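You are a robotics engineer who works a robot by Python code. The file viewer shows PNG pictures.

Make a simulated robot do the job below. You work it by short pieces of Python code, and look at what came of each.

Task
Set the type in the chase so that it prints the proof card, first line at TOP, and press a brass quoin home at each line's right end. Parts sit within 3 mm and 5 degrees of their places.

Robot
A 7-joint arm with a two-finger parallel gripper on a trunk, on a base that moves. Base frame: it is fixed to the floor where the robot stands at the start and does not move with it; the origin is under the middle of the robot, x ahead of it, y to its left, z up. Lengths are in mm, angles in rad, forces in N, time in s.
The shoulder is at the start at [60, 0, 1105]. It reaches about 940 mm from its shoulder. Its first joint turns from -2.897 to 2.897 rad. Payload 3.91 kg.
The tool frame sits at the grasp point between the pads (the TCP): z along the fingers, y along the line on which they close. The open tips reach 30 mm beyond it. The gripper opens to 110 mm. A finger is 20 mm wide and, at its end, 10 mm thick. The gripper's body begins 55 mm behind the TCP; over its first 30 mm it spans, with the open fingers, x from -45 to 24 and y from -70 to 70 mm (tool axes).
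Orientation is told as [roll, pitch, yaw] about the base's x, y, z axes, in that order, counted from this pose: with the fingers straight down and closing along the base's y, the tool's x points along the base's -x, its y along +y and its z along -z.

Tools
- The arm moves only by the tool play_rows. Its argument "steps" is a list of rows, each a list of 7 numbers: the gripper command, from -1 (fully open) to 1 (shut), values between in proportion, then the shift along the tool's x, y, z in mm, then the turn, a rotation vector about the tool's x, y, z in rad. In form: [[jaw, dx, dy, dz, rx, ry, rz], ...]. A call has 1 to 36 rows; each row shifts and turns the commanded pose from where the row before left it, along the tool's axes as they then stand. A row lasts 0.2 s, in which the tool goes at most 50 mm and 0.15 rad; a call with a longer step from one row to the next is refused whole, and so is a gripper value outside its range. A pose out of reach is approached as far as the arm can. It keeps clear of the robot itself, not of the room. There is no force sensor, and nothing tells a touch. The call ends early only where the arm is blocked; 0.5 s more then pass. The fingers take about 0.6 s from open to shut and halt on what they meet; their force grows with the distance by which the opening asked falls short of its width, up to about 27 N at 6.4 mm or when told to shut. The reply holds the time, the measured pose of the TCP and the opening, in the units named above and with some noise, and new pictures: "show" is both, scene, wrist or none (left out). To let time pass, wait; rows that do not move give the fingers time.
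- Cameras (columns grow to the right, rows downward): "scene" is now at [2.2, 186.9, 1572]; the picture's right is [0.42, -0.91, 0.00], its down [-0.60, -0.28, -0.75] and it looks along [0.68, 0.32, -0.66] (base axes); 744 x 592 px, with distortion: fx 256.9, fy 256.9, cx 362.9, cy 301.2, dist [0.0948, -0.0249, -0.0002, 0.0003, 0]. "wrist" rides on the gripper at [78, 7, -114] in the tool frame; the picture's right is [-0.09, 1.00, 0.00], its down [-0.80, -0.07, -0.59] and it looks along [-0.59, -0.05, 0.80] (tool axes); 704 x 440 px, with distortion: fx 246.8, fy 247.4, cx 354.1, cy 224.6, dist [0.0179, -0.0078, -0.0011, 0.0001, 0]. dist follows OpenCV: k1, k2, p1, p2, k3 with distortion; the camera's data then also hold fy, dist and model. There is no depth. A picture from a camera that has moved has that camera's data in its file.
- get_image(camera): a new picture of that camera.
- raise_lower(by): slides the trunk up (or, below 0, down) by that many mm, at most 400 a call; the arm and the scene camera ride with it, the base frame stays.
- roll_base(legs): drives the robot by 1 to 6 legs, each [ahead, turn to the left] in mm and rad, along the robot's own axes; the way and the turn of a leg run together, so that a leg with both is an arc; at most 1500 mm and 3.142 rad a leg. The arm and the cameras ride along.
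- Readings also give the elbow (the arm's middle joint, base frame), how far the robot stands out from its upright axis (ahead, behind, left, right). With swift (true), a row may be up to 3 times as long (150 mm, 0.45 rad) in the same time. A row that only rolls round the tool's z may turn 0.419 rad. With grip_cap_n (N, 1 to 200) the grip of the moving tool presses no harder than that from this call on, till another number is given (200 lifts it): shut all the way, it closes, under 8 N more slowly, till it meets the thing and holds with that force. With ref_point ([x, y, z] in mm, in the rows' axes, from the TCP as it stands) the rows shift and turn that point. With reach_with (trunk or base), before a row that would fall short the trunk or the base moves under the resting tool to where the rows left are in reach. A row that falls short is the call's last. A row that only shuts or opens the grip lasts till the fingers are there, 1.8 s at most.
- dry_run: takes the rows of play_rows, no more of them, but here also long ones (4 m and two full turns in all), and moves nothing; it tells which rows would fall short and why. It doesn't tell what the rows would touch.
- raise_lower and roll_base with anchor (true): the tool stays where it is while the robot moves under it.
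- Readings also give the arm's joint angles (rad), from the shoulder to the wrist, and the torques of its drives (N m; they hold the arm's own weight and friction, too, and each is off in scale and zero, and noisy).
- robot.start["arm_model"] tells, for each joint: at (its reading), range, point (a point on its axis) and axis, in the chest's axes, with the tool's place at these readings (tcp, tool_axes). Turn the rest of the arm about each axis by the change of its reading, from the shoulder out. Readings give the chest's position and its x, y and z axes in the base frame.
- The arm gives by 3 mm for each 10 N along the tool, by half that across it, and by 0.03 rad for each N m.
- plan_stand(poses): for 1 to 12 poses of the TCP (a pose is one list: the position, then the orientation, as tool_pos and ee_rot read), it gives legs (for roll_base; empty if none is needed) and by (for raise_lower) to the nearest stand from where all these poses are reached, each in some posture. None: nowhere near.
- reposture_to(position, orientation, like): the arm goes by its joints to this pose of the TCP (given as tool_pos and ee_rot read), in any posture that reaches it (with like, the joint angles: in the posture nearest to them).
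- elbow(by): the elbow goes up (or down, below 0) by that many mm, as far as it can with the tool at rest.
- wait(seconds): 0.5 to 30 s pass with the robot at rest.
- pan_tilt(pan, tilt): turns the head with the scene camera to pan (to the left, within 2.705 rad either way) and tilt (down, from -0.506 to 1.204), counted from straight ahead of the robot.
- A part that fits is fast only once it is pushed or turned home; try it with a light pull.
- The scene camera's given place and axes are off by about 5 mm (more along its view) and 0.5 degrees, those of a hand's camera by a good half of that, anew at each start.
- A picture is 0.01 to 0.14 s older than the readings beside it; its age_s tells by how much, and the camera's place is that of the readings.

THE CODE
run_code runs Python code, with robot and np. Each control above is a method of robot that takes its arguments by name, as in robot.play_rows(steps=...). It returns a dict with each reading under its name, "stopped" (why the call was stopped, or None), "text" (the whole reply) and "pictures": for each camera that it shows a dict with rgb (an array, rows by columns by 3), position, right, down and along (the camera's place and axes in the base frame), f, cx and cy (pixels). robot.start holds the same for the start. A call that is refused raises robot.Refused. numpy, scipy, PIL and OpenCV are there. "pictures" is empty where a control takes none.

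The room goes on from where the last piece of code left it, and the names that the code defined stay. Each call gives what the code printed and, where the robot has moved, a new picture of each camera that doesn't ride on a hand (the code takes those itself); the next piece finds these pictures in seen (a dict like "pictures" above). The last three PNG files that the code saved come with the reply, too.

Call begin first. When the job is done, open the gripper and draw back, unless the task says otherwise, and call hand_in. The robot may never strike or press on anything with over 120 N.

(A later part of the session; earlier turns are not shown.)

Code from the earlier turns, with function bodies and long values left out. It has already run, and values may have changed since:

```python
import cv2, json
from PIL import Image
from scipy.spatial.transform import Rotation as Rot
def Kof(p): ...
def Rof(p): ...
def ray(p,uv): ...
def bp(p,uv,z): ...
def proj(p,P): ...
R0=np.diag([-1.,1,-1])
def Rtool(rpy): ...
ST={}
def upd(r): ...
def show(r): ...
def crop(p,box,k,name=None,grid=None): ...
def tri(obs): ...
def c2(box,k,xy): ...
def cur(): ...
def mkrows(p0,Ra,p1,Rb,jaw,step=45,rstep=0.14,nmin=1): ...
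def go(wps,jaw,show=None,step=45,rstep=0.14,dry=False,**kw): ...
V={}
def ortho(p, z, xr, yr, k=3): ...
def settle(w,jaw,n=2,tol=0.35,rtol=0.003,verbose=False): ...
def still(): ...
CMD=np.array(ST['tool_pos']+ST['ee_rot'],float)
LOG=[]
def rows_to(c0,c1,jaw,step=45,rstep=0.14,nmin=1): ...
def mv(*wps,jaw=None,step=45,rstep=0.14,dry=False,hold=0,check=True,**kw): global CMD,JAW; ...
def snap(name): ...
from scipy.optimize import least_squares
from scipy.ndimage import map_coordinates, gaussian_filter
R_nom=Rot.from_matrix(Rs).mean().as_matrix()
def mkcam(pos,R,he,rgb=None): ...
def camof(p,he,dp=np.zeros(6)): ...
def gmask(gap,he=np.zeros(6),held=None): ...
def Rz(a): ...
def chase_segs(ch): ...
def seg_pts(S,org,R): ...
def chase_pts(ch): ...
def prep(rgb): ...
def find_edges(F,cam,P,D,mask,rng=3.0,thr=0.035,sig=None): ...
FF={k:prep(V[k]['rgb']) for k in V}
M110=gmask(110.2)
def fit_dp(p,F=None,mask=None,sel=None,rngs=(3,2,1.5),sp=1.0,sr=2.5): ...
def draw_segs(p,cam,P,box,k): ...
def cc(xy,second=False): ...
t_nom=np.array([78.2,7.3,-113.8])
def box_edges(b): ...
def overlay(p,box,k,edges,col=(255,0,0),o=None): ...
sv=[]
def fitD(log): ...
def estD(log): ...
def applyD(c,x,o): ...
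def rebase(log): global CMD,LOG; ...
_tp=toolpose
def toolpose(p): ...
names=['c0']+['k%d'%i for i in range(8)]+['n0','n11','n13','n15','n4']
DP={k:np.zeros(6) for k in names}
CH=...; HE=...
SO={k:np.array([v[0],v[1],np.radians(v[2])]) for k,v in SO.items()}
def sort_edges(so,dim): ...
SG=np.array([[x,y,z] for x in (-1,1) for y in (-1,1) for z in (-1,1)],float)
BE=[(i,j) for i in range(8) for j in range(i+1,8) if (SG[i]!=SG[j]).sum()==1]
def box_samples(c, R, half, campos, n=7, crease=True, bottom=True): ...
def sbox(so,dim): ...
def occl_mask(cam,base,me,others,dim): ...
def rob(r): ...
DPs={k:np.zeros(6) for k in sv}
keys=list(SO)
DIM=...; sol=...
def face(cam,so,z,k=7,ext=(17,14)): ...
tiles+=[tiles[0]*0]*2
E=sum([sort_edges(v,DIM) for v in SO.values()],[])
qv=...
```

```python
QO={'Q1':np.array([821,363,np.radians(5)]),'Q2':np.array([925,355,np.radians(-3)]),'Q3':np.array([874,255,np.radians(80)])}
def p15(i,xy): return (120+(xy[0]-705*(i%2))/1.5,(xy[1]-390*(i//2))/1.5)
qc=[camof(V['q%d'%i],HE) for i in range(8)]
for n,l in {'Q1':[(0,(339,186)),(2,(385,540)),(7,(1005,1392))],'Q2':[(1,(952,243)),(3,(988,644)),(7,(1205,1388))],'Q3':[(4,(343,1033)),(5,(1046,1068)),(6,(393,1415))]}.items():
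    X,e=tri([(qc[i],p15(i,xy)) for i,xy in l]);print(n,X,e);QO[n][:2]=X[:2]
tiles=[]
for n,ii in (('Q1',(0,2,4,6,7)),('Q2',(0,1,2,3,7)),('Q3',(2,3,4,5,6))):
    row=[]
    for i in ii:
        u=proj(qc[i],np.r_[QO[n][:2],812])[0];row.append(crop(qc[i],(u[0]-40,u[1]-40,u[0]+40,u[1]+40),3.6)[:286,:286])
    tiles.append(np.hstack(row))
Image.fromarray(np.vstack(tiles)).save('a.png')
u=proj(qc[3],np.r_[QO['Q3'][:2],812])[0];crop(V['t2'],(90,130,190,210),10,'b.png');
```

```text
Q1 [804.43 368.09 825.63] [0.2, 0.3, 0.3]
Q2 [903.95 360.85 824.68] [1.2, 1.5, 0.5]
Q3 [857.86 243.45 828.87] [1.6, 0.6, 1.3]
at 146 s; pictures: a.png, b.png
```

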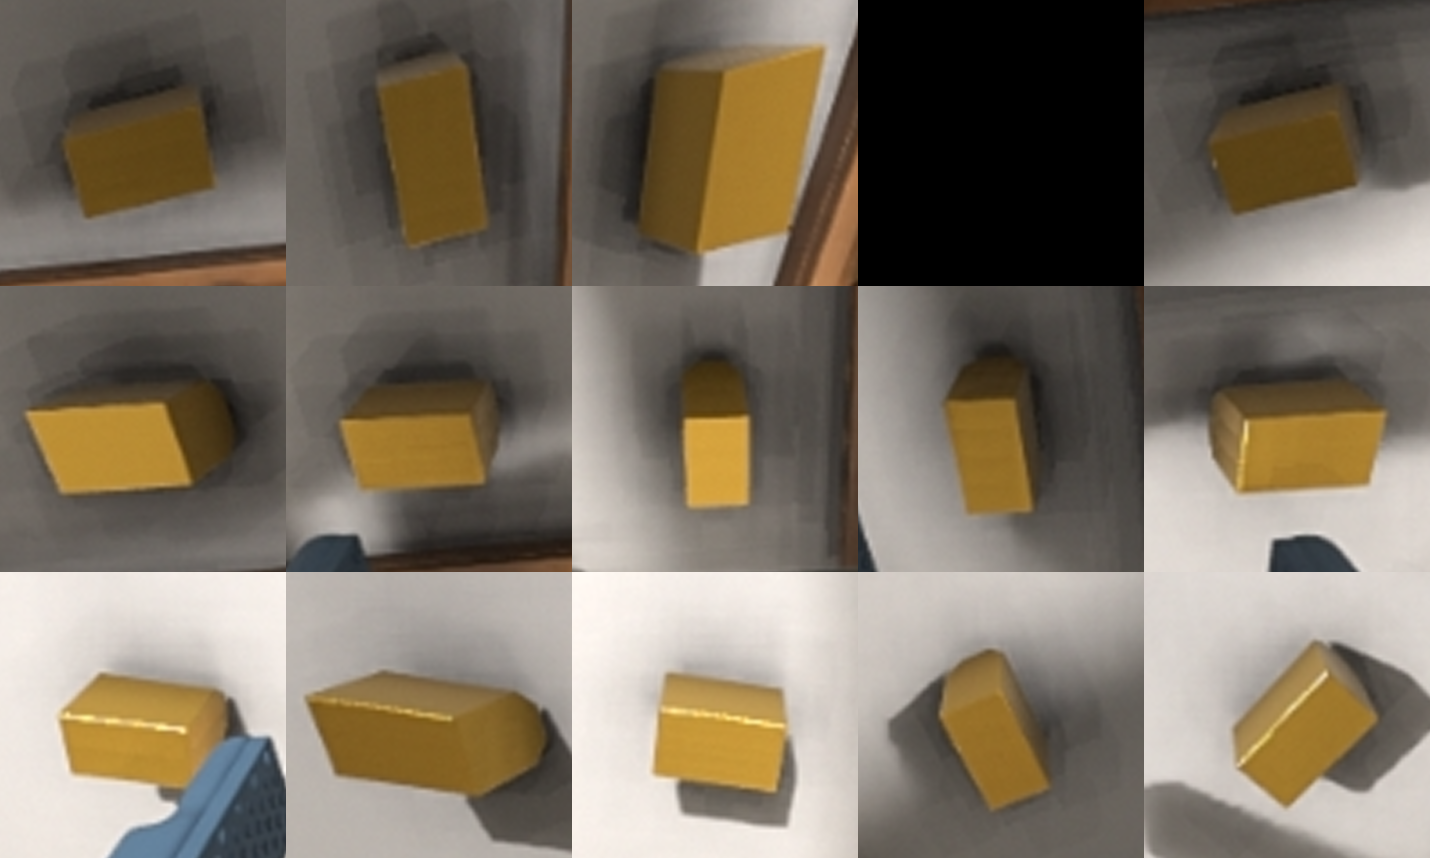

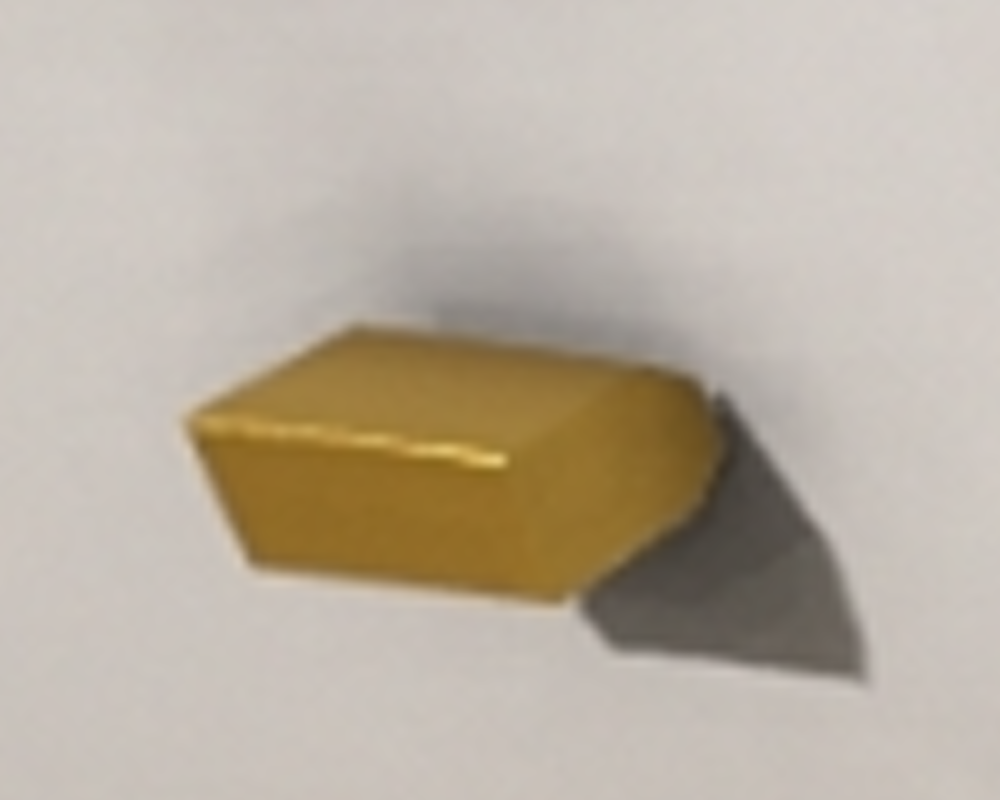

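```python
def prep(rgb): return gaussian_filter(rgb.astype(np.float32),(0.5,0.5,0))
def find_edges(F,cam,P,D,mask,rng=3.0,thr=0.035,sig=None):
    uv=proj(cam,P);tg=proj(cam,P+D*0.5)-uv;tg/=np.linalg.norm(tg,axis=1)[:,None];nr=np.c_[-tg[:,1],tg[:,0]]
    ss=np.arange(-rng-0.75,rng+0.76,0.25);tt=np.arange(-2,2.1,1)
    G=uv[:,None,None,:]+nr[:,None,None,:]*ss[None,:,None,None]+tg[:,None,None,:]*tt[None,None,:,None]
    prof=np.stack([map_coordinates(F[...,c],[G[...,1],G[...,0]],order=1,mode='nearest').mean(2) for c in range(F.shape[2])],-1)
    g=np.linalg.norm(prof[:,4:]-prof[:,:-4],axis=-1)/np.sqrt(F.shape[2])/(prof.mean((1,2))[:,None]+12);s2=ss[2:-2]
    w=g*np.exp(-0.5*(s2/(sig or rng))**2)
    ispk=np.zeros_like(g,bool);ispk[:,1:-1]=(g[:,1:-1]>=g[:,:-2])&(g[:,1:-1]>=g[:,2:])
    j=np.argmax(w*ispk,1);ii=np.arange(len(j));j=np.clip(j,1,len(s2)-2)
    a,b,c=g[ii,j-1],g[ii,j],g[ii,j+1];off=s2[j]+0.25*np.clip(0.5*(a-c)/np.minimum(a-2*b+c,-1e-9),-1,1)
    ok=ispk[ii,j]&(b>thr)
    ui=np.round(uv).astype(int);ins=(ui[:,0]>=0)&(ui[:,0]<mask.shape[1])&(ui[:,1]>=0)&(ui[:,1]<mask.shape[0])
    ok&=ins;ok[ins]&=mask[ui[ins,1],ui[ins,0]]==0
    return uv+nr*off[:,None],nr,ok,b
FF={k:prep(V[k]['rgb']) for k in V}
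names=['c0']+['k%d'%i for i in range(8)]+['n0','n11','n13','n15','n4','q2','q4','q5','q6']
for k in names: DP.setdefault(k,np.zeros(6))
for it,rng in enumerate((3,2,1.5,1.5)):
    P,D,I=chase_pts(CH)
    obs={k:find_edges(FF[k],camof(V[k],HE,DP[k]),P,D,M110,rng) for k in names}
    def res(x):
        he=x[:6];ch=x[6:16];P,_,_=chase_pts(ch);o=[he[:3]/3,he[3:]/5]
        for i,k in enumerate(names):
            dp=x[16+6*i:22+6*i];e,nr,ok,b=obs[k]
            rr=((proj(camof(V[k],he,dp),P[ok])-e[ok])*nr[ok]).sum(1)/0.6
            o+=[rob(rr),dp[:3]/0.55,dp[3:]/1.3]
        return np.concatenate(o)
    sol=least_squares(res,np.r_[HE,CH,np.concatenate([DP[k] for k in names])],max_nfev=8)
    HE=sol.x[:6];CH=sol.x[6:16]
    for i,k in enumerate(names):DP[k]=sol.x[16+6*i:22+6*i]
print(sol.cost,HE,CH)
def multi_fit(objs,dim,views,dps,rngs,free_dim=True,maxd=150,bottom=True,occl=None):
    keys=list(objs);nv=len(views)
    for rng in rngs:
        ob=[]
        for vi,k in enumerate(views):
            cam=camof(V[k],HE,dps[k])
            for si,n in enumerate(keys):
                c,R,h=sbox(objs[n],dim)
                if np.linalg.norm(c[:2]-cam['position'][:2])>maxd or (c-cam['position'])@cam['along']<80:continue
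                U,Dd,Wt=box_samples(c,R,h,cam['position'],bottom=bottom)
                e,nr,ok,b=find_edges(FF[k],cam,c+(U*h)@R.T,Dd@R.T,occl_mask(cam,M110,objs[n],objs.values(),dim),rng,thr=0.06)
                if ok.sum()>10: ob.append((vi,si,U[ok],e[ok],nr[ok],Wt[ok]))
        def res(x):
            d=x[:4];dd=x[4:4+6*nv].reshape(-1,6);sos=x[4+6*nv:].reshape(-1,3)
            cams=[camof(V[k],HE,dd[i]) for i,k in enumerate(views)];o=[(dd/np.array([.55]*3+[1.3]*3)).ravel(),(d-dim)*np.array([0,0,0,0 if bottom else 100])]
            for vi,si,U,e,nr,Wt in ob:
                c,R,h=sbox(sos[si],d);o.append(Wt*rob(((proj(cams[vi],c+(U*h)@R.T)-e)*nr).sum(1)/max(0.7,rng/3)))
            return np.concatenate(o)
        x=least_squares(res,np.r_[dim,np.concatenate([dps[k] for k in views]),np.concatenate([objs[n] for n in keys])],max_nfev=6,x_scale='jac').x
        dim=x[:4]
        for i,k in enumerate(views):dps[k]=x[4+6*i:10+6*i]
        for i,n in enumerate(keys):objs[n]=x[4+6*nv+3*i:7+6*nv+3*i]
    return dim
DIM=multi_fit(SO,DIM,sv,DPs,(2,1.5));print('sort',DIM)
qs=['q%d'%i for i in range(8)];DPq={k:np.zeros(6) for k in qs}
QO['Q1'][2]=np.radians(5);QO['Q2'][2]=np.radians(-3);QO['Q3'][2]=np.radians(80)
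QD=multi_fit(QO,np.array([27.5,15.5,826,810]),qs,DPq,(5,4,3,2,1.5),bottom=False);print('quoin',QD,{k:(v[:2],np.degrees(v[2])) for k,v in QO.items()})
tiles=[]
for n,ii in (('Q1',(0,2,4,1,7)),('Q2',(0,1,2,3,7)),('Q3',(2,3,4,5,6))):
    row=[]
    for i in ii:
        cam=camof(V[qs[i]],HE,DPq[qs[i]]);u=proj(cam,np.r_[QO[n][:2],812])[0]
        row.append(overlay(cam,np.array((u[0]-40,u[1]-40,u[0]+40,u[1]+40)),3.6,sort_edges(QO[n],QD))[:286,:286])
    tiles.append(np.hstack(row))
Image.fromarray(np.vstack(tiles)).save('a.png')
# brass marks on the floor: x extent, inner y edge, z
mk=np.array([14.,-59.5,806.])
for rng in (4,3,2,1.5):
    def mpts(m):
        S=[]
        for k in (1,0,-1): S.append(((k*CH[5]-8,m[1],m[2]-CH[2]),(k*CH[5]+8,m[1],m[2]-CH[2]),6))
        return seg_pts(S,CH[:3],Rz(CH[3]/1000))
    P,D,_=mpts(mk);ob={k:find_edges(FF[k],camof(V[k],HE,DP[k]),P,D,M110,rng,thr=0.1) for k in names[:14]}
    f=lambda m:np.concatenate([rob(((proj(camof(V[k],HE,DP[k]),mpts(m)[0][ok])-e[ok])*nr[ok]).sum(1)/0.6) for k,(e,nr,ok,b) in ob.items()])
    mk=least_squares(f,mk).x
print('mark',mk,'width',CH[6]/2+mk[1])
```

```text
310.79128983546116 [ 1.32 -0.94  0.18 -2.73 -1.8   1.16] [703.84 220.45 817.03 -27.67  29.1   45.99 149.88  14.96  27.18  17.12]
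sort [ 27.68  21.69 826.89 806.47]
quoin [ 27.59  15.64 826.02 810.  ] {'Q1': (array([805.04, 367.93]), np.float64(7.965723852371317)), 'Q2': (array([904.4 , 360.31]), np.float64(-1.4349217476917633)), 'Q3': (array([860.34, 244.39]), np.float64(76.08325088150974))}
mark [ 14.   -58.79 806.49] width 16.150693646962424
at 146 s; pictures: a.png
```

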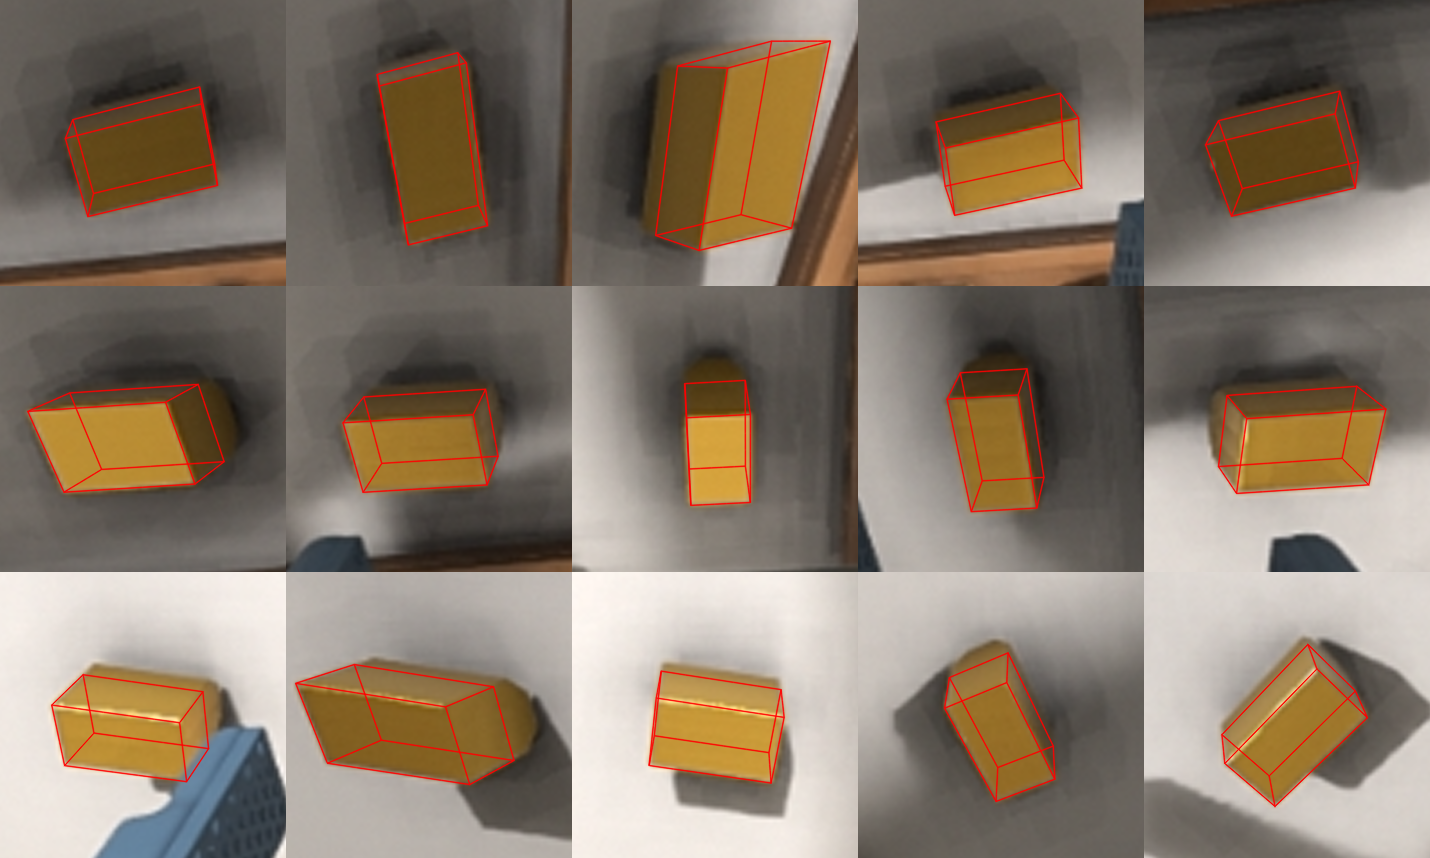

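```python
def rect(c,th,a0,a1,b0,b1): return np.array([[a0,b0],[a1,b0],[a1,b1],[a0,b1]])@Rz(th)[:2,:2].T+c
def polydist(A,B):
    def d(P,Q):
        Qc=Q.astype(np.float32).reshape(-1,1,2);pts=np.vstack([np.linspace(P[i],P[(i+1)%4],12) for i in range(4)])
        return min(-cv2.pointPolygonTest(Qc,(float(x),float(y)),True) for x,y in pts)
    return min(d(A,B),d(B,A))
def clearance(n,left,gap=35):
    so=SO[n];best=(99,None)
    for s_ in (1,-1):
        f=rect(so[:2],so[2],s_*gap/2,s_*(gap/2+10),-10,10)
        for m in left:
            if m!=n: best=min(best,(round(polydist(f,rect(SO[m][:2],SO[m][2],-14,14,-11,11)),1),m))
    return best
LINES={1:['R3','E1','M1','M2','U','S'],3:['H','Y','T','R1','A1','P'],2:['N','E2','D','R2','A2','G']}
left=set(SO)
for l in (1,3,2):
    for n in LINES[l]: print(n,clearance(n,left),end='; ');left.remove(n)
def jawof(g): return 1-g/55.1
so=SO['R3'];yaw=so[2]+np.pi/2
mv([830,400,900,0],[so[0],so[1],900,yaw]);mv([so[0],so[1],900,yaw],jaw=1,hold=3);still();snap('g0');print(ST['finger_gap'])
mv([so[0],so[1],900,yaw],jaw=jawof(35),hold=3);mv([so[0],so[1],870,yaw]);still();snap('g1');print(ST)
ims=[]
for k in ('g0','g1'):
    p=V[k];g=p['gap'];c=mkcam(np.zeros(3),np.eye(3),HE,p['rgb'])
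    E=box_edges(((-10,10),(g/2,g/2+10),(10,30)))+box_edges(((-10,10),(-g/2-10,-g/2),(10,30)))
    o=overlay(c,np.array((300,140,410,260)),6,E,(0,255,0))
    if k=='g1':o=overlay(camof(p,HE),np.array((300,140,410,260)),6,sort_edges(so,DIM),o=o)
    ims.append(o)
Image.fromarray(np.hstack(ims)).save('a.png')
```

```text
R3 (12.5, 'G'); E1 (0.2, 'L'); M1 (22.0, 'T'); M2 (25.4, 'A1'); U (19.5, 'Y'); S (24.1, 'F'); H (6.4, 'L'); Y (17.0, 'A1'); T (18.9, 'F'); R1 (70.0, 'A1'); A1 (17.9, 'R2'); P (13.0, 'E2'); N (4.8, 'G'); E2 (22.2, 'B'); D (6.7, 'F'); R2 (62.3, 'F'); A2 (16.7, 'K'); G (50.7, 'L'); 0.0
{'tool_pos': [842.6, 480.2, 869.1], 'ee_rot': [-0.004, -0.002, 0.208], 'finger_gap': 35.4, 'joint angles': [-0.358, 0.808, 0.035, 1.728, -0.052, 0.606, 0.222], 'elbow': [631.7, 385.1, 1340.8], 't': 153.8, 'robot x, y, heading': [288.8, 281.8, 0.0], 'chest position': [290.6, 278.8, 1103.7], 'joint torques': [-1.18, -22.1, 0.11, -4.62, 0.08, 0.03, 0.03]}
at 154 s; pictures: scene, a.png
```

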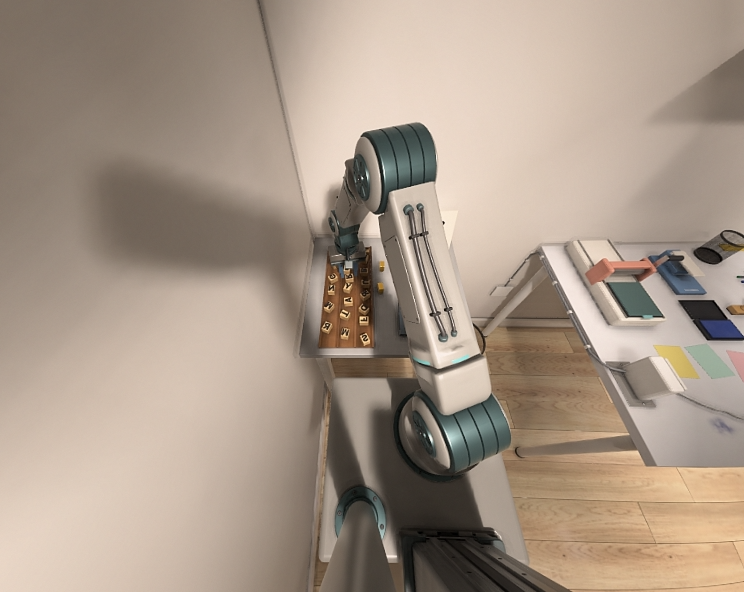

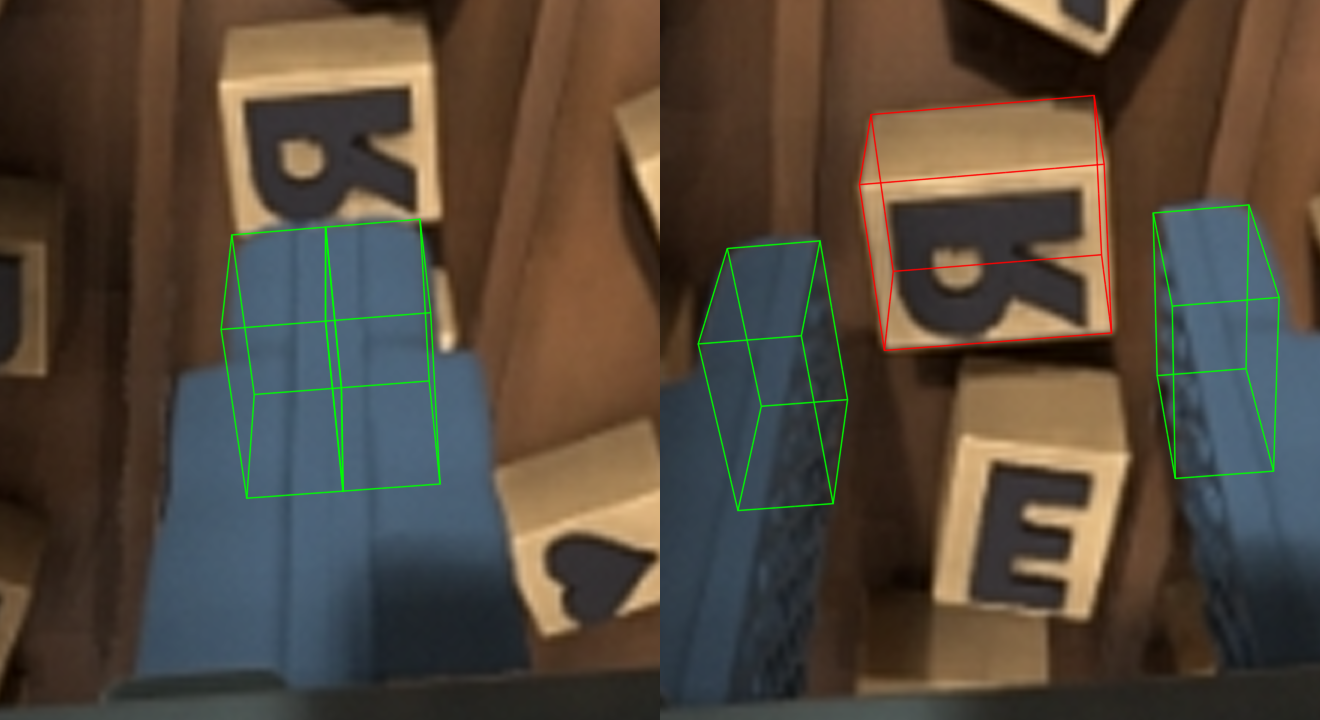

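```python
def gmask(gap,he=None,held=None,pad=0.6):
    m=np.zeros((440,704),np.uint8);c=mkcam(np.zeros(3),np.eye(3),HE)
    boxes=[((-11,11),(s*(gap/2-pad),s*(gap/2+12)),(0,32)) for s in (1,-1)]+[((-12,12),(s*(gap/2-pad),s*(gap/2+18)),(-55,7)) for s in (1,-1)]
    if held: boxes.append(held)
    for b in boxes:
        P=np.array([[x,y,z] for x in b[0] for y in b[1] for z in b[2]])
        cv2.fillConvexPoly(m,np.round(cv2.convexHull(proj(c,P).astype(np.float32))*16).astype(np.int32),1,8,4)
    cv2.fillPoly(m,[np.array([[140,310],[165,258],[545,236],[575,290],[660,400],[660,440],[80,440]])],1)
    m[:3]=1;m[:,:3]=1;m[:,-3:]=1
    return m
M110=gmask(110.2,pad=2)
def fit_one(p,so,dim,others=(),bottom=True,rngs=(4,2.5,1.5),dp=np.zeros(6)):
    cam=camof(p,HE,dp);F=prep(p['rgb']);m=occl_mask(cam,gmask(p['gap'],pad=1.2),so,others,DIM);so=so.copy()
    for rng in rngs:
        c,R,h=sbox(so,dim);U,Dd,Wt=box_samples(c,R,h,cam['position'],n=10,bottom=bottom)
        e,nr,ok,b=find_edges(F,cam,c+(U*h)@R.T,Dd@R.T,m,rng,thr=0.05)
        def raw(x):
            c,R,h=sbox(x,dim);return ((proj(cam,c+(U[ok]*h)@R.T)-e[ok])*nr[ok]).sum(1)
        so=least_squares(lambda x:Wt[ok]*rob(raw(x)/max(0.6,rng/3)),so,x_scale=[1,1,0.05]).x
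    return so,ok.sum(),np.median(np.abs(raw(so)))
# held box in the tool frame: box axes: length along tool y, width along tool x, up = -tool z
RB=np.array([[0,1,0],[1,0,0],[0,0,-1.]]).T
def hbox(hp,dim): return np.array(hp[:3]),Rot.from_rotvec(np.array(hp[3:])/1000).as_matrix()@RB,np.array([dim[0]/2,dim[1]/2,(dim[2]-dim[3])/2])
def fit_held(p,hp0,dim,rngs=(3,2,1.5),sig=(1.5,1,0.5,15,25,15),bottom=True,start=None):
    cam=mkcam(np.zeros(3),np.eye(3),HE,p['rgb']);F=prep(p['rgb']);m=gmask(p['gap'],pad=-0.3);hp=np.array(hp0 if start is None else start,float)
    for rng in rngs:
        c,R,h=hbox(hp,dim);U,Dd,Wt=box_samples(c,R,h,cam['position'],n=12,bottom=bottom)
        e,nr,ok,b=find_edges(F,cam,c+(U*h)@R.T,Dd@R.T,m,rng,thr=0.05)
        def raw(x):
            c,R,h=hbox(x,dim);return ((proj(cam,c+(U[ok]*h)@R.T)-e[ok])*nr[ok]).sum(1)
        hp=least_squares(lambda x:np.r_[Wt[ok]*rob(raw(x)/max(0.5,rng/3)),(x-hp0)/np.array(sig)],hp,x_scale=[1,1,1,20,20,20]).x
    return hp,ok.sum(),np.median(np.abs(raw(hp)))
def bedges(c,R,h): return [(c+R@(SG[i]*h),c+R@(SG[j]*h)) for i,j in BE]
def held_pic(p,hp,dim,box=(305,135,405,235),k=6):
    cam=mkcam(np.zeros(3),np.eye(3),HE,p['rgb']);return overlay(cam,np.array(box),k,bedges(*hbox(hp,dim)))
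p=V['g1'];so2,n_,e_=fit_one(p,SO['R3'],DIM,[v for k,v in SO.items() if k!='R3']);pos,R=toolpose(p)
print(so2-SO['R3'],n_,e_,pos-CMD[:3])
tgt=np.r_[CMD[:2]+so2[:2]-pos[:2],849,so2[2]+np.pi/2]
mv(np.r_[tgt[:2],865,tgt[3]],tgt,step=8);still();snap('g2')
mv(tgt,jaw=1,grip_cap_n=15,hold=2);still();snap('g3');print(ST['finger_gap'])
mv(tgt+[0,0,12,0],step=6);mv(tgt+[0,0,45,0]);still();snap('g4');print(ST['finger_gap'])
hp0=np.array([0,0,849-(DIM[2]+DIM[3])/2,0,0,0])
ims=[]
for k in ('g2','g3','g4'):
    hp,n_,e_=fit_held(V[k],hp0,DIM);print(k,hp,n_,e_);ims.append(held_pic(V[k],hp,DIM,k=4.6))
Image.fromarray(np.hstack(ims)).save('a.png')
```

```text
[-0.06  0.11 -0.  ] 70 0.1720711396020922 [-0.72  0.47 -0.37]
27.4
27.4
g2 [ -0.01   0.5   32.19  -7.61 -18.81   1.07] 84 0.14147902210404872
g3 [ -0.01   0.3   32.15   3.05 -16.64  -0.85] 48 0.1571798572890033
g4 [-0.3   0.28 32.45  2.91 22.8  -0.88] 48 0.09722345535348585
at 159 s; pictures: scene, a.png
```

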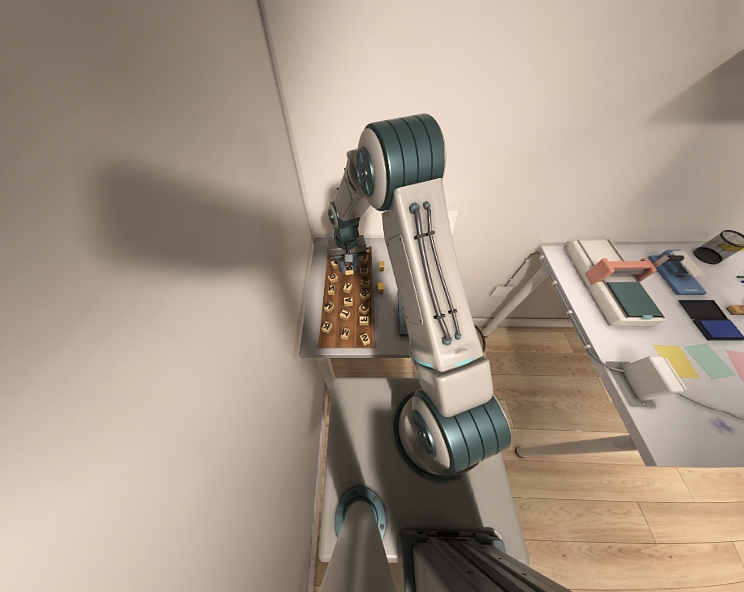

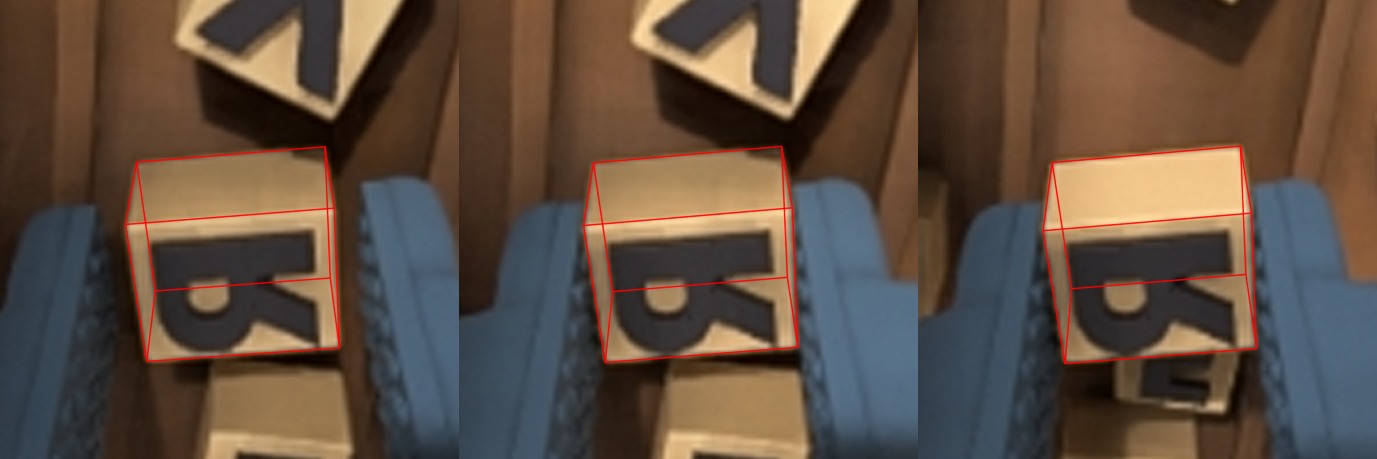

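```python
PLACED={}   # name -> (so in base, dim)
PSI=CH[3]/1000;RC=Rz(PSI);FLOOR=806.3
def c2b(x,y): return (CH[:3]+RC@np.array([x,y,0]))[:2]
def b2c(P): return RC.T@(np.array(P)-np.r_[CH[:2],0])
LX={1:CH[5],2:0.,3:-CH[5]}
def scene_mask(p,dp,hp=None,dim=None):
    m=gmask(p['gap'],pad=2);cam=camof(p,HE,dp)
    for so,d in PLACED.values():
        c,R,h=sbox(so,d);P=c+(SG*(h+[1.5,1.5,3]))@R.T;P[:,2]=np.maximum(P[:,2],CH[2]-0.5)
        cv2.fillConvexPoly(m,cv2.convexHull(proj(cam,P).astype(np.int32)),1)
    if hp is not None:
        c,R,h=hbox(hp,dim);P=c+(SG*(h+[1.8,1.8,3]))@R.T
        cv2.fillConvexPoly(m,cv2.convexHull(proj(mkcam(np.zeros(3),np.eye(3),HE),P).astype(np.int32)),1)
    return m
def chase_pts(ch,mult=1):
    return seg_pts([(a,b,n*mult) for a,b,n in chase_segs(ch)],ch[:3],Rz(ch[3]/1000))
def fit_dp(p,mask,rngs=(3,2,1.5),sp=1.0,sr=2.0):
    F=prep(p['rgb']);P,D,I=chase_pts(CH,2);dp=np.zeros(6)
    for rng in rngs:
        e,nr,ok,b=find_edges(F,camof(p,HE,dp),P,D,mask,rng)
        def raw(x): return ((proj(camof(p,HE,x),P[ok])-e[ok])*nr[ok]).sum(1)
        dp=least_squares(lambda x:np.r_[0.7*rob(raw(x)/0.6),x[:3]/sp,x[3:]/sr],dp).x
    return dp,ok.sum(),np.median(np.abs(raw(dp)))
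SIGH=(1.0,0.5,0.4,5,6,8)
def measure(hp0,dim,name='m',refit=True,bottom=True,verbose=True):
    still();p=snap(name)
    hp,n2,e2=fit_held(p,hp0,dim,sig=SIGH,bottom=bottom,rngs=(2,1.5)) if refit else (hp0,0,0)
    dp,n1,e1=fit_dp(p,scene_mask(p,np.zeros(6),hp,dim));cam=camof(p,HE,dp)
    c,R,h=hbox(hp,dim);Rw=cam['R']@R;foot=b2c(cam['tcp']+cam['R']@c-Rw[:,2]*h[2])
    Rl=RC.T@Rw;yaw=(np.arctan2(Rl[1,0],Rl[0,0])+np.pi/2)%np.pi-np.pi/2
    p.update(dp=dp,hp=hp)
    if verbose: print(name,'foot',foot,'yaw',round(yaw*1000,1),'tilt',Rl[:2,2]*1000,'hp',hp,'dp',dp[:3],'n',n1,round(e1,2),n2,round(e2,2))
    return foot,yaw,hp,Rl[:2,2]
def mpic(name,dim,box=(215,20,505,260),k=4.5):
    p=V[name];cam=camof(p,HE,p['dp']);box=np.array(box)
    o=draw_segs(p,cam,chase_pts(CH)[0],box,k)
    if p.get('hp') is not None:o=overlay(mkcam(np.zeros(3),np.eye(3),HE),box,k,bedges(*hbox(p['hp'],dim)),(0,255,0),o)
    return o
hp,_,_=fit_held(V['g4'],hp0,DIM,sig=SIGH);print(hp)
xy=c2b(LX[1],60.5);Y=PSI+np.pi/2
mv([xy[0],xy[1],894,Y]);mv([xy[0],xy[1],870,Y]);mv([xy[0],xy[1],863,Y],step=4)
foot,yw,hp1,tl=measure(hp,DIM,'m0')
Image.fromarray(mpic('m0',DIM)).save('a.png')
```

```text
[-0.22  0.27 32.31  0.44  4.13 -0.49]
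m0 foot [ 46.43  61.1  820.92] yaw -3.0 tilt [-1.69  6.85] hp [-0.03  0.42 32.02 -0.06  7.41  1.51] dp [0.59 0.27 0.39] n 283 0.23 49 0.18
at 164 s; pictures: scene, a.png
```

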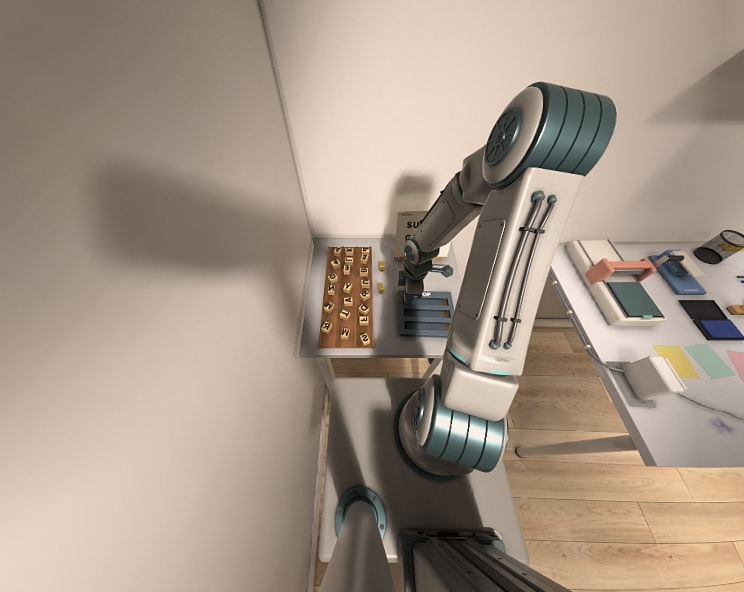

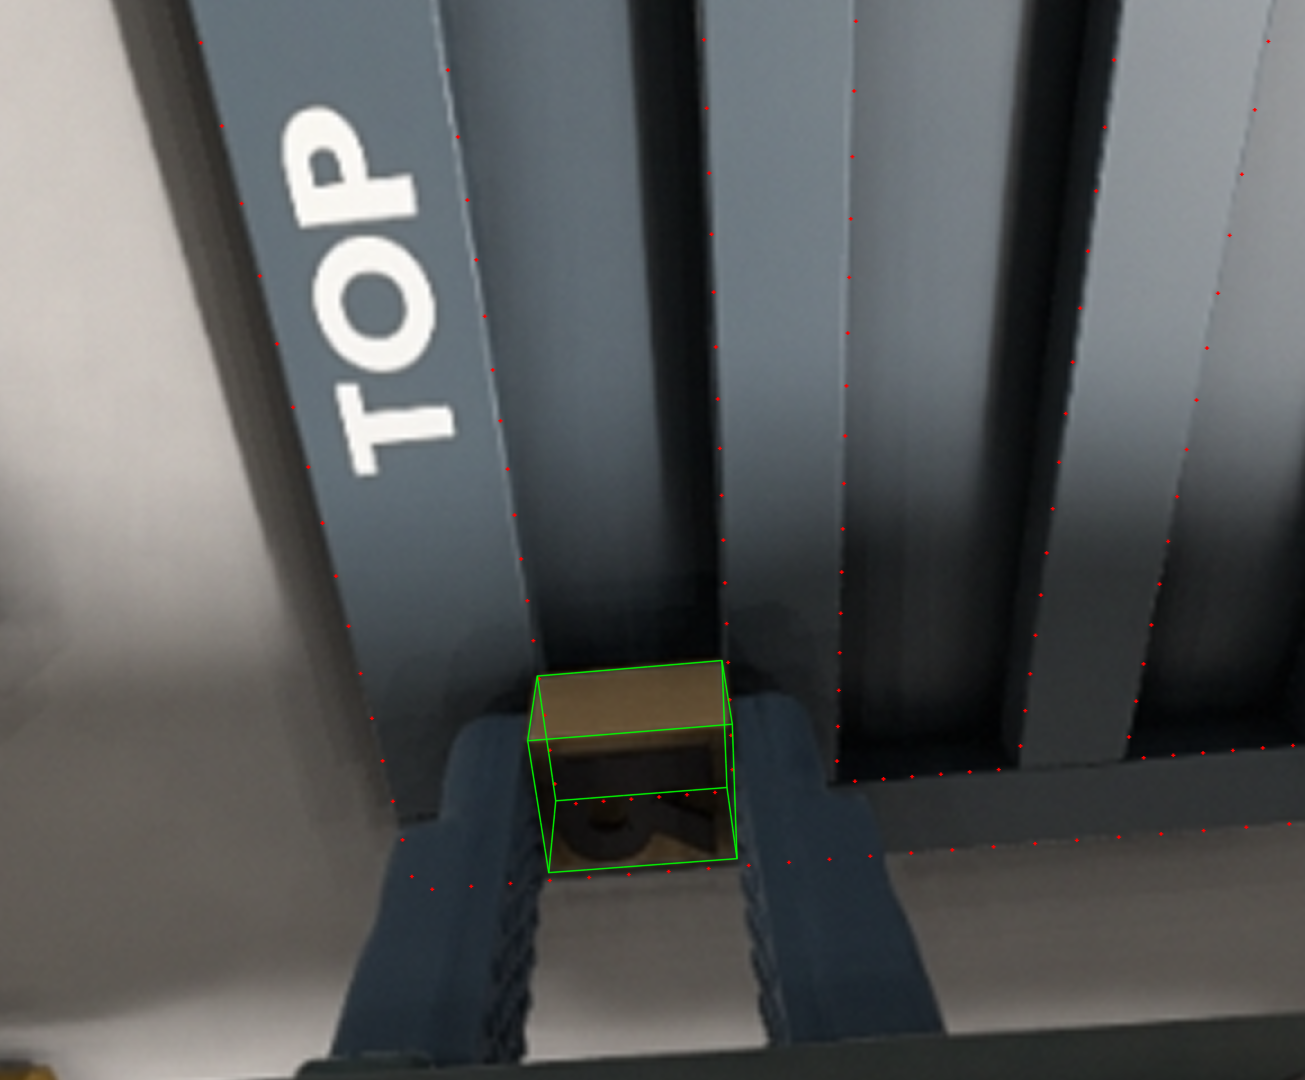

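```python
def nudge(dx=0,dy=0,dz=0,dyaw=0,step=3,**kw):
    d=RC@np.array([dx,dy,dz]);return mv(CMD+np.r_[d,0,0,dyaw],step=step,**kw)
nudge(LX[1]-foot[0],0,818.3-foot[2],-yw);foot,yw,hp1,tl=measure(hp,DIM,'m1')
nudge(LX[1]-foot[0],0,814-foot[2],0,step=2);foot,yw,hp1,tl=measure(hp,DIM,'m2')
print(ST['joint torques'])
Image.fromarray(np.hstack([mpic(k,DIM,(295,100,415,240),5.5) for k in ('m1','m2')])).save('a.png')
```

```text
m1 foot [ 45.6   61.22 818.34] yaw 7.5 tilt [-2.    7.93] hp [-0.08  0.36 32.19  0.38  7.29  0.09] dp [0.94 0.75 0.49] n 283 0.25 49 0.18
m2 foot [ 45.75  60.58 813.77] yaw 6.6 tilt [-1.09  7.09] hp [-0.09  0.5  32.16 -0.35  7.34  1.07] dp [ 0.14 -0.01  0.75] n 284 0.21 49 0.19
[-1.17, -17.66, 1.43, -2.74, 0.08, 0.01, 0.03]
at 166 s; pictures: scene, a.png
```

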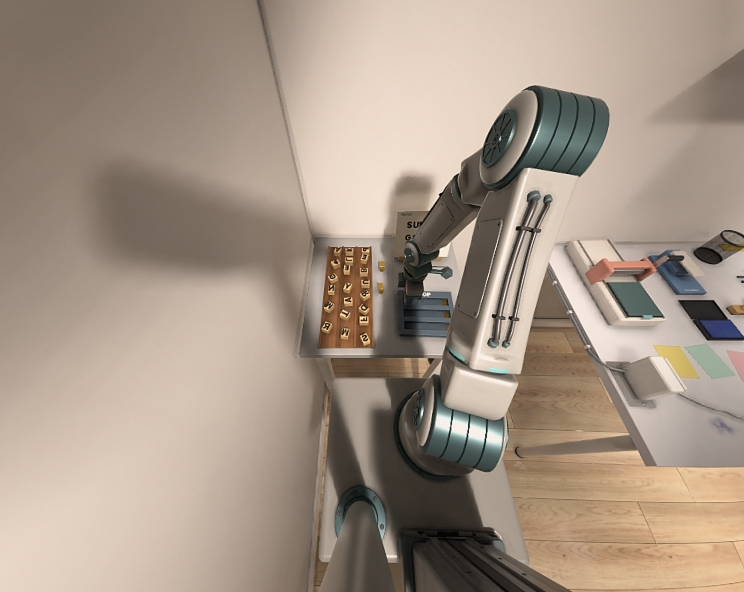

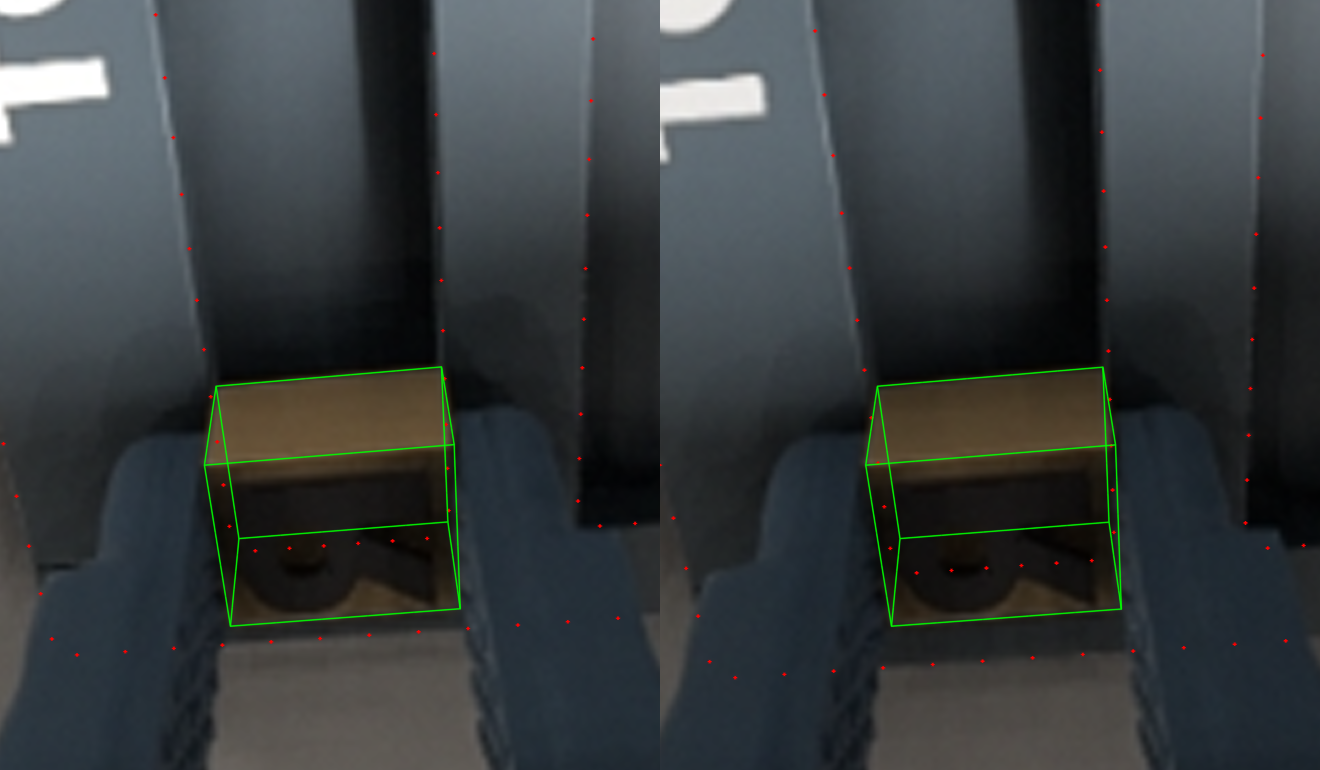

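```python
nudge(0,0,807.5-foot[2],step=3);foot,yw,hp1,tl=measure(hp,DIM,'m3')
nudge(0,63.9-foot[1],0,step=2);foot,yw,hp1,tl=measure(hp,DIM,'m4')
nudge(0,0,FLOOR-0.3-foot[2],step=2);foot,yw,hp1,tl=measure(hp,DIM,'m5')
print(ST['joint torques'])
mv(CMD,jaw=jawof(33.5),hold=3);print(ST['finger_gap'])
nudge(0,0,14,step=5);nudge(0,-25,15,step=20);still();p=snap('r0')
so=np.r_[c2b(*foot[:2]),PSI];PLACED['R3']=(so,DIM)
dp,n1,e1=fit_dp(p,scene_mask(p,np.zeros(6)));p['dp']=dp;p['hp']=None
so2,n2,e2=fit_one(p,so,DIM,dp=dp,bottom=False);print(b2c(np.r_[so2[:2],0]),(so2[2]-PSI)*1000,n2,e2)
box=np.array((295,100,415,240))
Image.fromarray(np.hstack([mpic('m5',DIM,box,5.5),overlay(camof(p,HE,dp),box,5.5,sort_edges(so2,DIM))])).save('a.png')
```

```text
m3 foot [ 46.13  60.99 807.53] yaw 7.2 tilt [-1.64  6.24] hp [-0.22  0.59 32.28  0.34  6.96  0.07] dp [0.67 0.22 0.16] n 281 0.24 49 0.23
m4 foot [ 46.15  63.41 807.43] yaw 7.1 tilt [-2.37  7.54] hp [-0.19  0.55 32.26  0.64  7.52  0.05] dp [ 0.49 -0.09  0.14] n 279 0.27 49 0.23
m5 foot [ 45.97  63.99 806.87] yaw 5.1 tilt [-1.42  7.32] hp [-0.14  0.59 32.2   0.12  7.58  1.68] dp [0.12 0.42 0.74] n 280 0.28 50 0.2
[-1.6, -17.23, 1.58, -2.6, 0.09, -0.2, 0.06]
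32.7
[46.35 64.12  0.  ] -3.99113241963682 60 0.2957452207706952
at 174 s; pictures: scene, a.png
```

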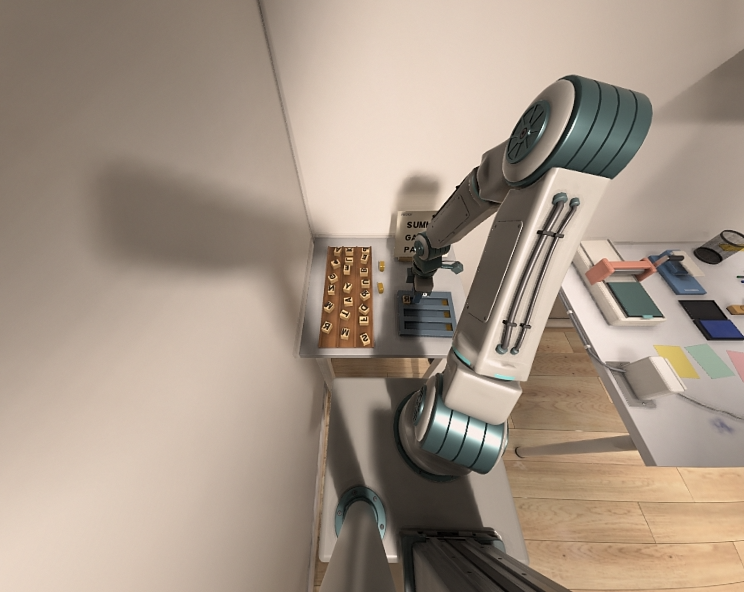

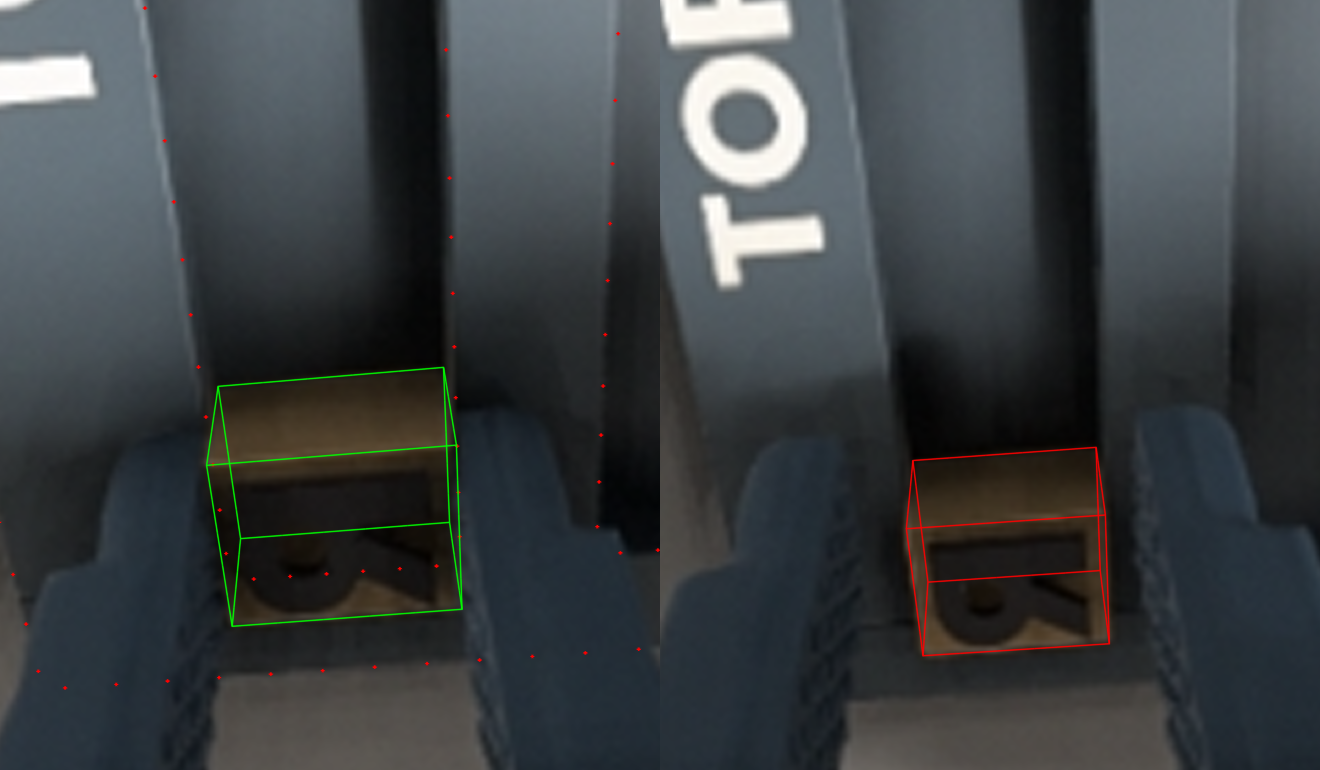

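```python
PLACED['R3']=(so2,DIM);TRAY=set(SO)-{'R3'}
ZS=897.
def wrap(a): return (a+np.pi)%(2*np.pi)-np.pi
def up(): 
    if CMD[2]<ZS-1: mv([CMD[0],CMD[1],ZS,CMD[5]])
def pick(n,opt=1,gap=35.5,off=0.,zg=849.,obj=None,dim=None,cap=15,bottom=True):
    so=SO[n] if obj is None else obj;dim=DIM if dim is None else dim
    yaw=wrap(so[2]+opt*np.pi/2);o=off*np.array([np.cos(so[2]),np.sin(so[2])])
    up();xy=so[:2]+o
    mv([xy[0],xy[1],ZS,yaw],jaw=jawof(gap),hold=1)
    mv([xy[0],xy[1],zg+25,yaw],[xy[0],xy[1],zg+17,yaw],step=25);still();p=snap('pk_'+n)
    others=[SO[k] for k in TRAY if k!=n]
    so2,n_,e_=fit_one(p,so,dim,others,bottom=bottom);pos,R=toolpose(p)
    print(n,'seen',so2[:2]-so[:2],round(np.degrees(so2[2]-so[2]),1),n_,round(e_,2),'hand',pos-CMD[:3],'gap',p['gap'],'elbow',ST['elbow'])
    assert np.linalg.norm(so2[:2]-so[:2])<3 and abs(so2[2]-so[2])<0.06 and n_>=30 and abs(p['gap']-gap)<1.6
    t=np.r_[CMD[:2]+so2[:2]+o-pos[:2],zg-(pos[2]-CMD[2]),yaw+so2[2]-so[2]]
    mv(np.r_[t[:2],zg+13,t[3]],t,step=7)
    mv(t,jaw=1,grip_cap_n=cap,hold=2)
    g=ST['finger_gap'];assert 26<g<29,g
    mv(t+[0,0,10,0],step=5);mv(np.r_[t[:2],ZS,t[3]]);still();p=snap('hd_'+n)
    hp0=np.array([0,0.35,zg-(dim[2]+dim[3])/2,0,0,0])
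    hp,n_,e_=fit_held(p,hp0,dim,sig=SIGH,bottom=bottom);p['hp']=hp
    print('  held',hp,n_,round(e_,2),'gap',ST['finger_gap'])
    assert 26<ST['finger_gap']<29 and np.abs(hp[:3]-hp0[:3]).max()<2 and n_>=20 and e_<0.5
    TRAY.discard(n)
    return hp
def enter(n,hp,line,yin,opt=1,dim=None,bottom=True,zclear=None):
    dim=DIM if dim is None else dim
    Y=PSI+opt*np.pi/2;xy=c2b(LX[line],yin)-(Rtool([0,0,Y])@hp[:3])[:2];drop=hp[2]+(dim[2]-dim[3])/2
    mv([xy[0],xy[1],ZS,Y]);mv([xy[0],xy[1],834+drop,Y],step=15)
    foot,yw,h,tl=measure(hp,dim,'a_'+n,bottom=bottom,verbose=False)
    assert abs(foot[0]-LX[line])<3 and abs(foot[1]-yin)<3,foot
    nudge(LX[line]-foot[0],yin-foot[1],-2,-yw*0.6,step=3)
    nudge(0,0,821-foot[2],step=5)
    for i in range(6):
        foot,yw,h,tl=measure(hp,dim,'b_'+n,bottom=bottom,verbose=False);ex=LX[line]-foot[0]
        print('  over',foot,round(yw*1000,1))
        if abs(ex)<0.33 and abs(yw)<0.014:break
        nudge(ex*0.75,0,(818.6-foot[2])*0.5,-yw*0.5 if abs(yw)>0.008 else 0)
    else: raise RuntimeError('no alignment')
    nudge(ex*0.6,0,814.5-foot[2],step=2)
    foot,yw,h,tl=measure(hp,dim,'c_'+n,bottom=bottom)
    if foot[2]>815.6 or np.abs(h[:3]-hp[:3]).max()>0.8:
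        nudge(0,0,5);raise RuntimeError('did not enter')
    return foot
def release(n,foot,line,opt,dim=None):
    dim=DIM if dim is None else dim
    mv(CMD,jaw=jawof(34),hold=3);g=ST['finger_gap']
    nudge(0,0,16,step=5);nudge(0,-12*opt,8,step=20);still();p=snap('r_'+n)
    so=np.r_[c2b(*foot[:2]),PSI];PLACED[n]=(so,dim)
    dp,n1,e1=fit_dp(p,scene_mask(p,np.zeros(6)));p['dp']=dp;p['hp']=None
    so2,n2,e2=fit_one(p,so,dim,dp=dp,bottom=False,rngs=(2,1.5));PLACED[n]=(so2,dim)
    print('  SET',n,b2c(np.r_[so2[:2],0])[:2],round((so2[2]-PSI)*1000,1),n2,round(e2,2),'gap',g)
    return overlay(camof(p,HE,dp),np.array((295,90,415,250)),3.8,sort_edges(so2,dim))
def place(n,hp,line,i,opt=1):
    yt=64.0-22.1*i
    foot=enter(n,hp,line,yt-3.0,opt)
    nudge((LX[line]-foot[0])*0.5,0,807.4-foot[2],step=3)
    nudge(0,yt-foot[1]-0.3,0,step=2);foot,yw,h,tl=measure(hp,DIM,'d_'+n,verbose=False)
    assert foot[2]<808.6,foot
    nudge(0,np.clip(yt-foot[1],-1,1),FLOOR-foot[2],step=2);foot,yw,h,tl=measure(hp,DIM,'e_'+n)
    return release(n,foot,line,opt)
hp=pick('E1',1,gap=35,off=-1.8)
im=place('E1',hp,1,1)
Image.fromarray(np.hstack([crop(V['pk_E1'],(295,90,415,250),3.8),crop(V['hd_E1'],(295,90,415,250),3.8),im])).save('a.png')
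```

```text
E1 seen [ 0.23 -0.17] -2.4 65 0.19 hand [0.53 0.52 0.16] gap 35.0 elbow [670.0, 333.4, 1304.6]
  held [-0.68  0.44 32.58  0.74 -5.43 -4.42] 46 0.2 gap 27.2
  over [ 46.29  38.49 818.94] 8.0
c_E1 foot [ 45.57  38.63 813.9 ] yaw 7.9 tilt [-4.82 -9.83] hp [-0.8   0.45 32.53  1.15 -5.67 -7.77] dp [ 0.45  0.42 -0.42] n 309 0.19 46 0.19
e_E1 foot [ 45.22  41.74 806.49] yaw 6.8 tilt [ -3.01 -11.82] hp [-0.68  0.85 32.61  0.4  -7.67 -6.44] dp [ 0.29 -0.37  0.13] n 300 0.18 51 0.2
  SET E1 [45.78 41.22] 0.5 60 0.41 gap 34.3
at 195 s; pictures: scene, a.png
```

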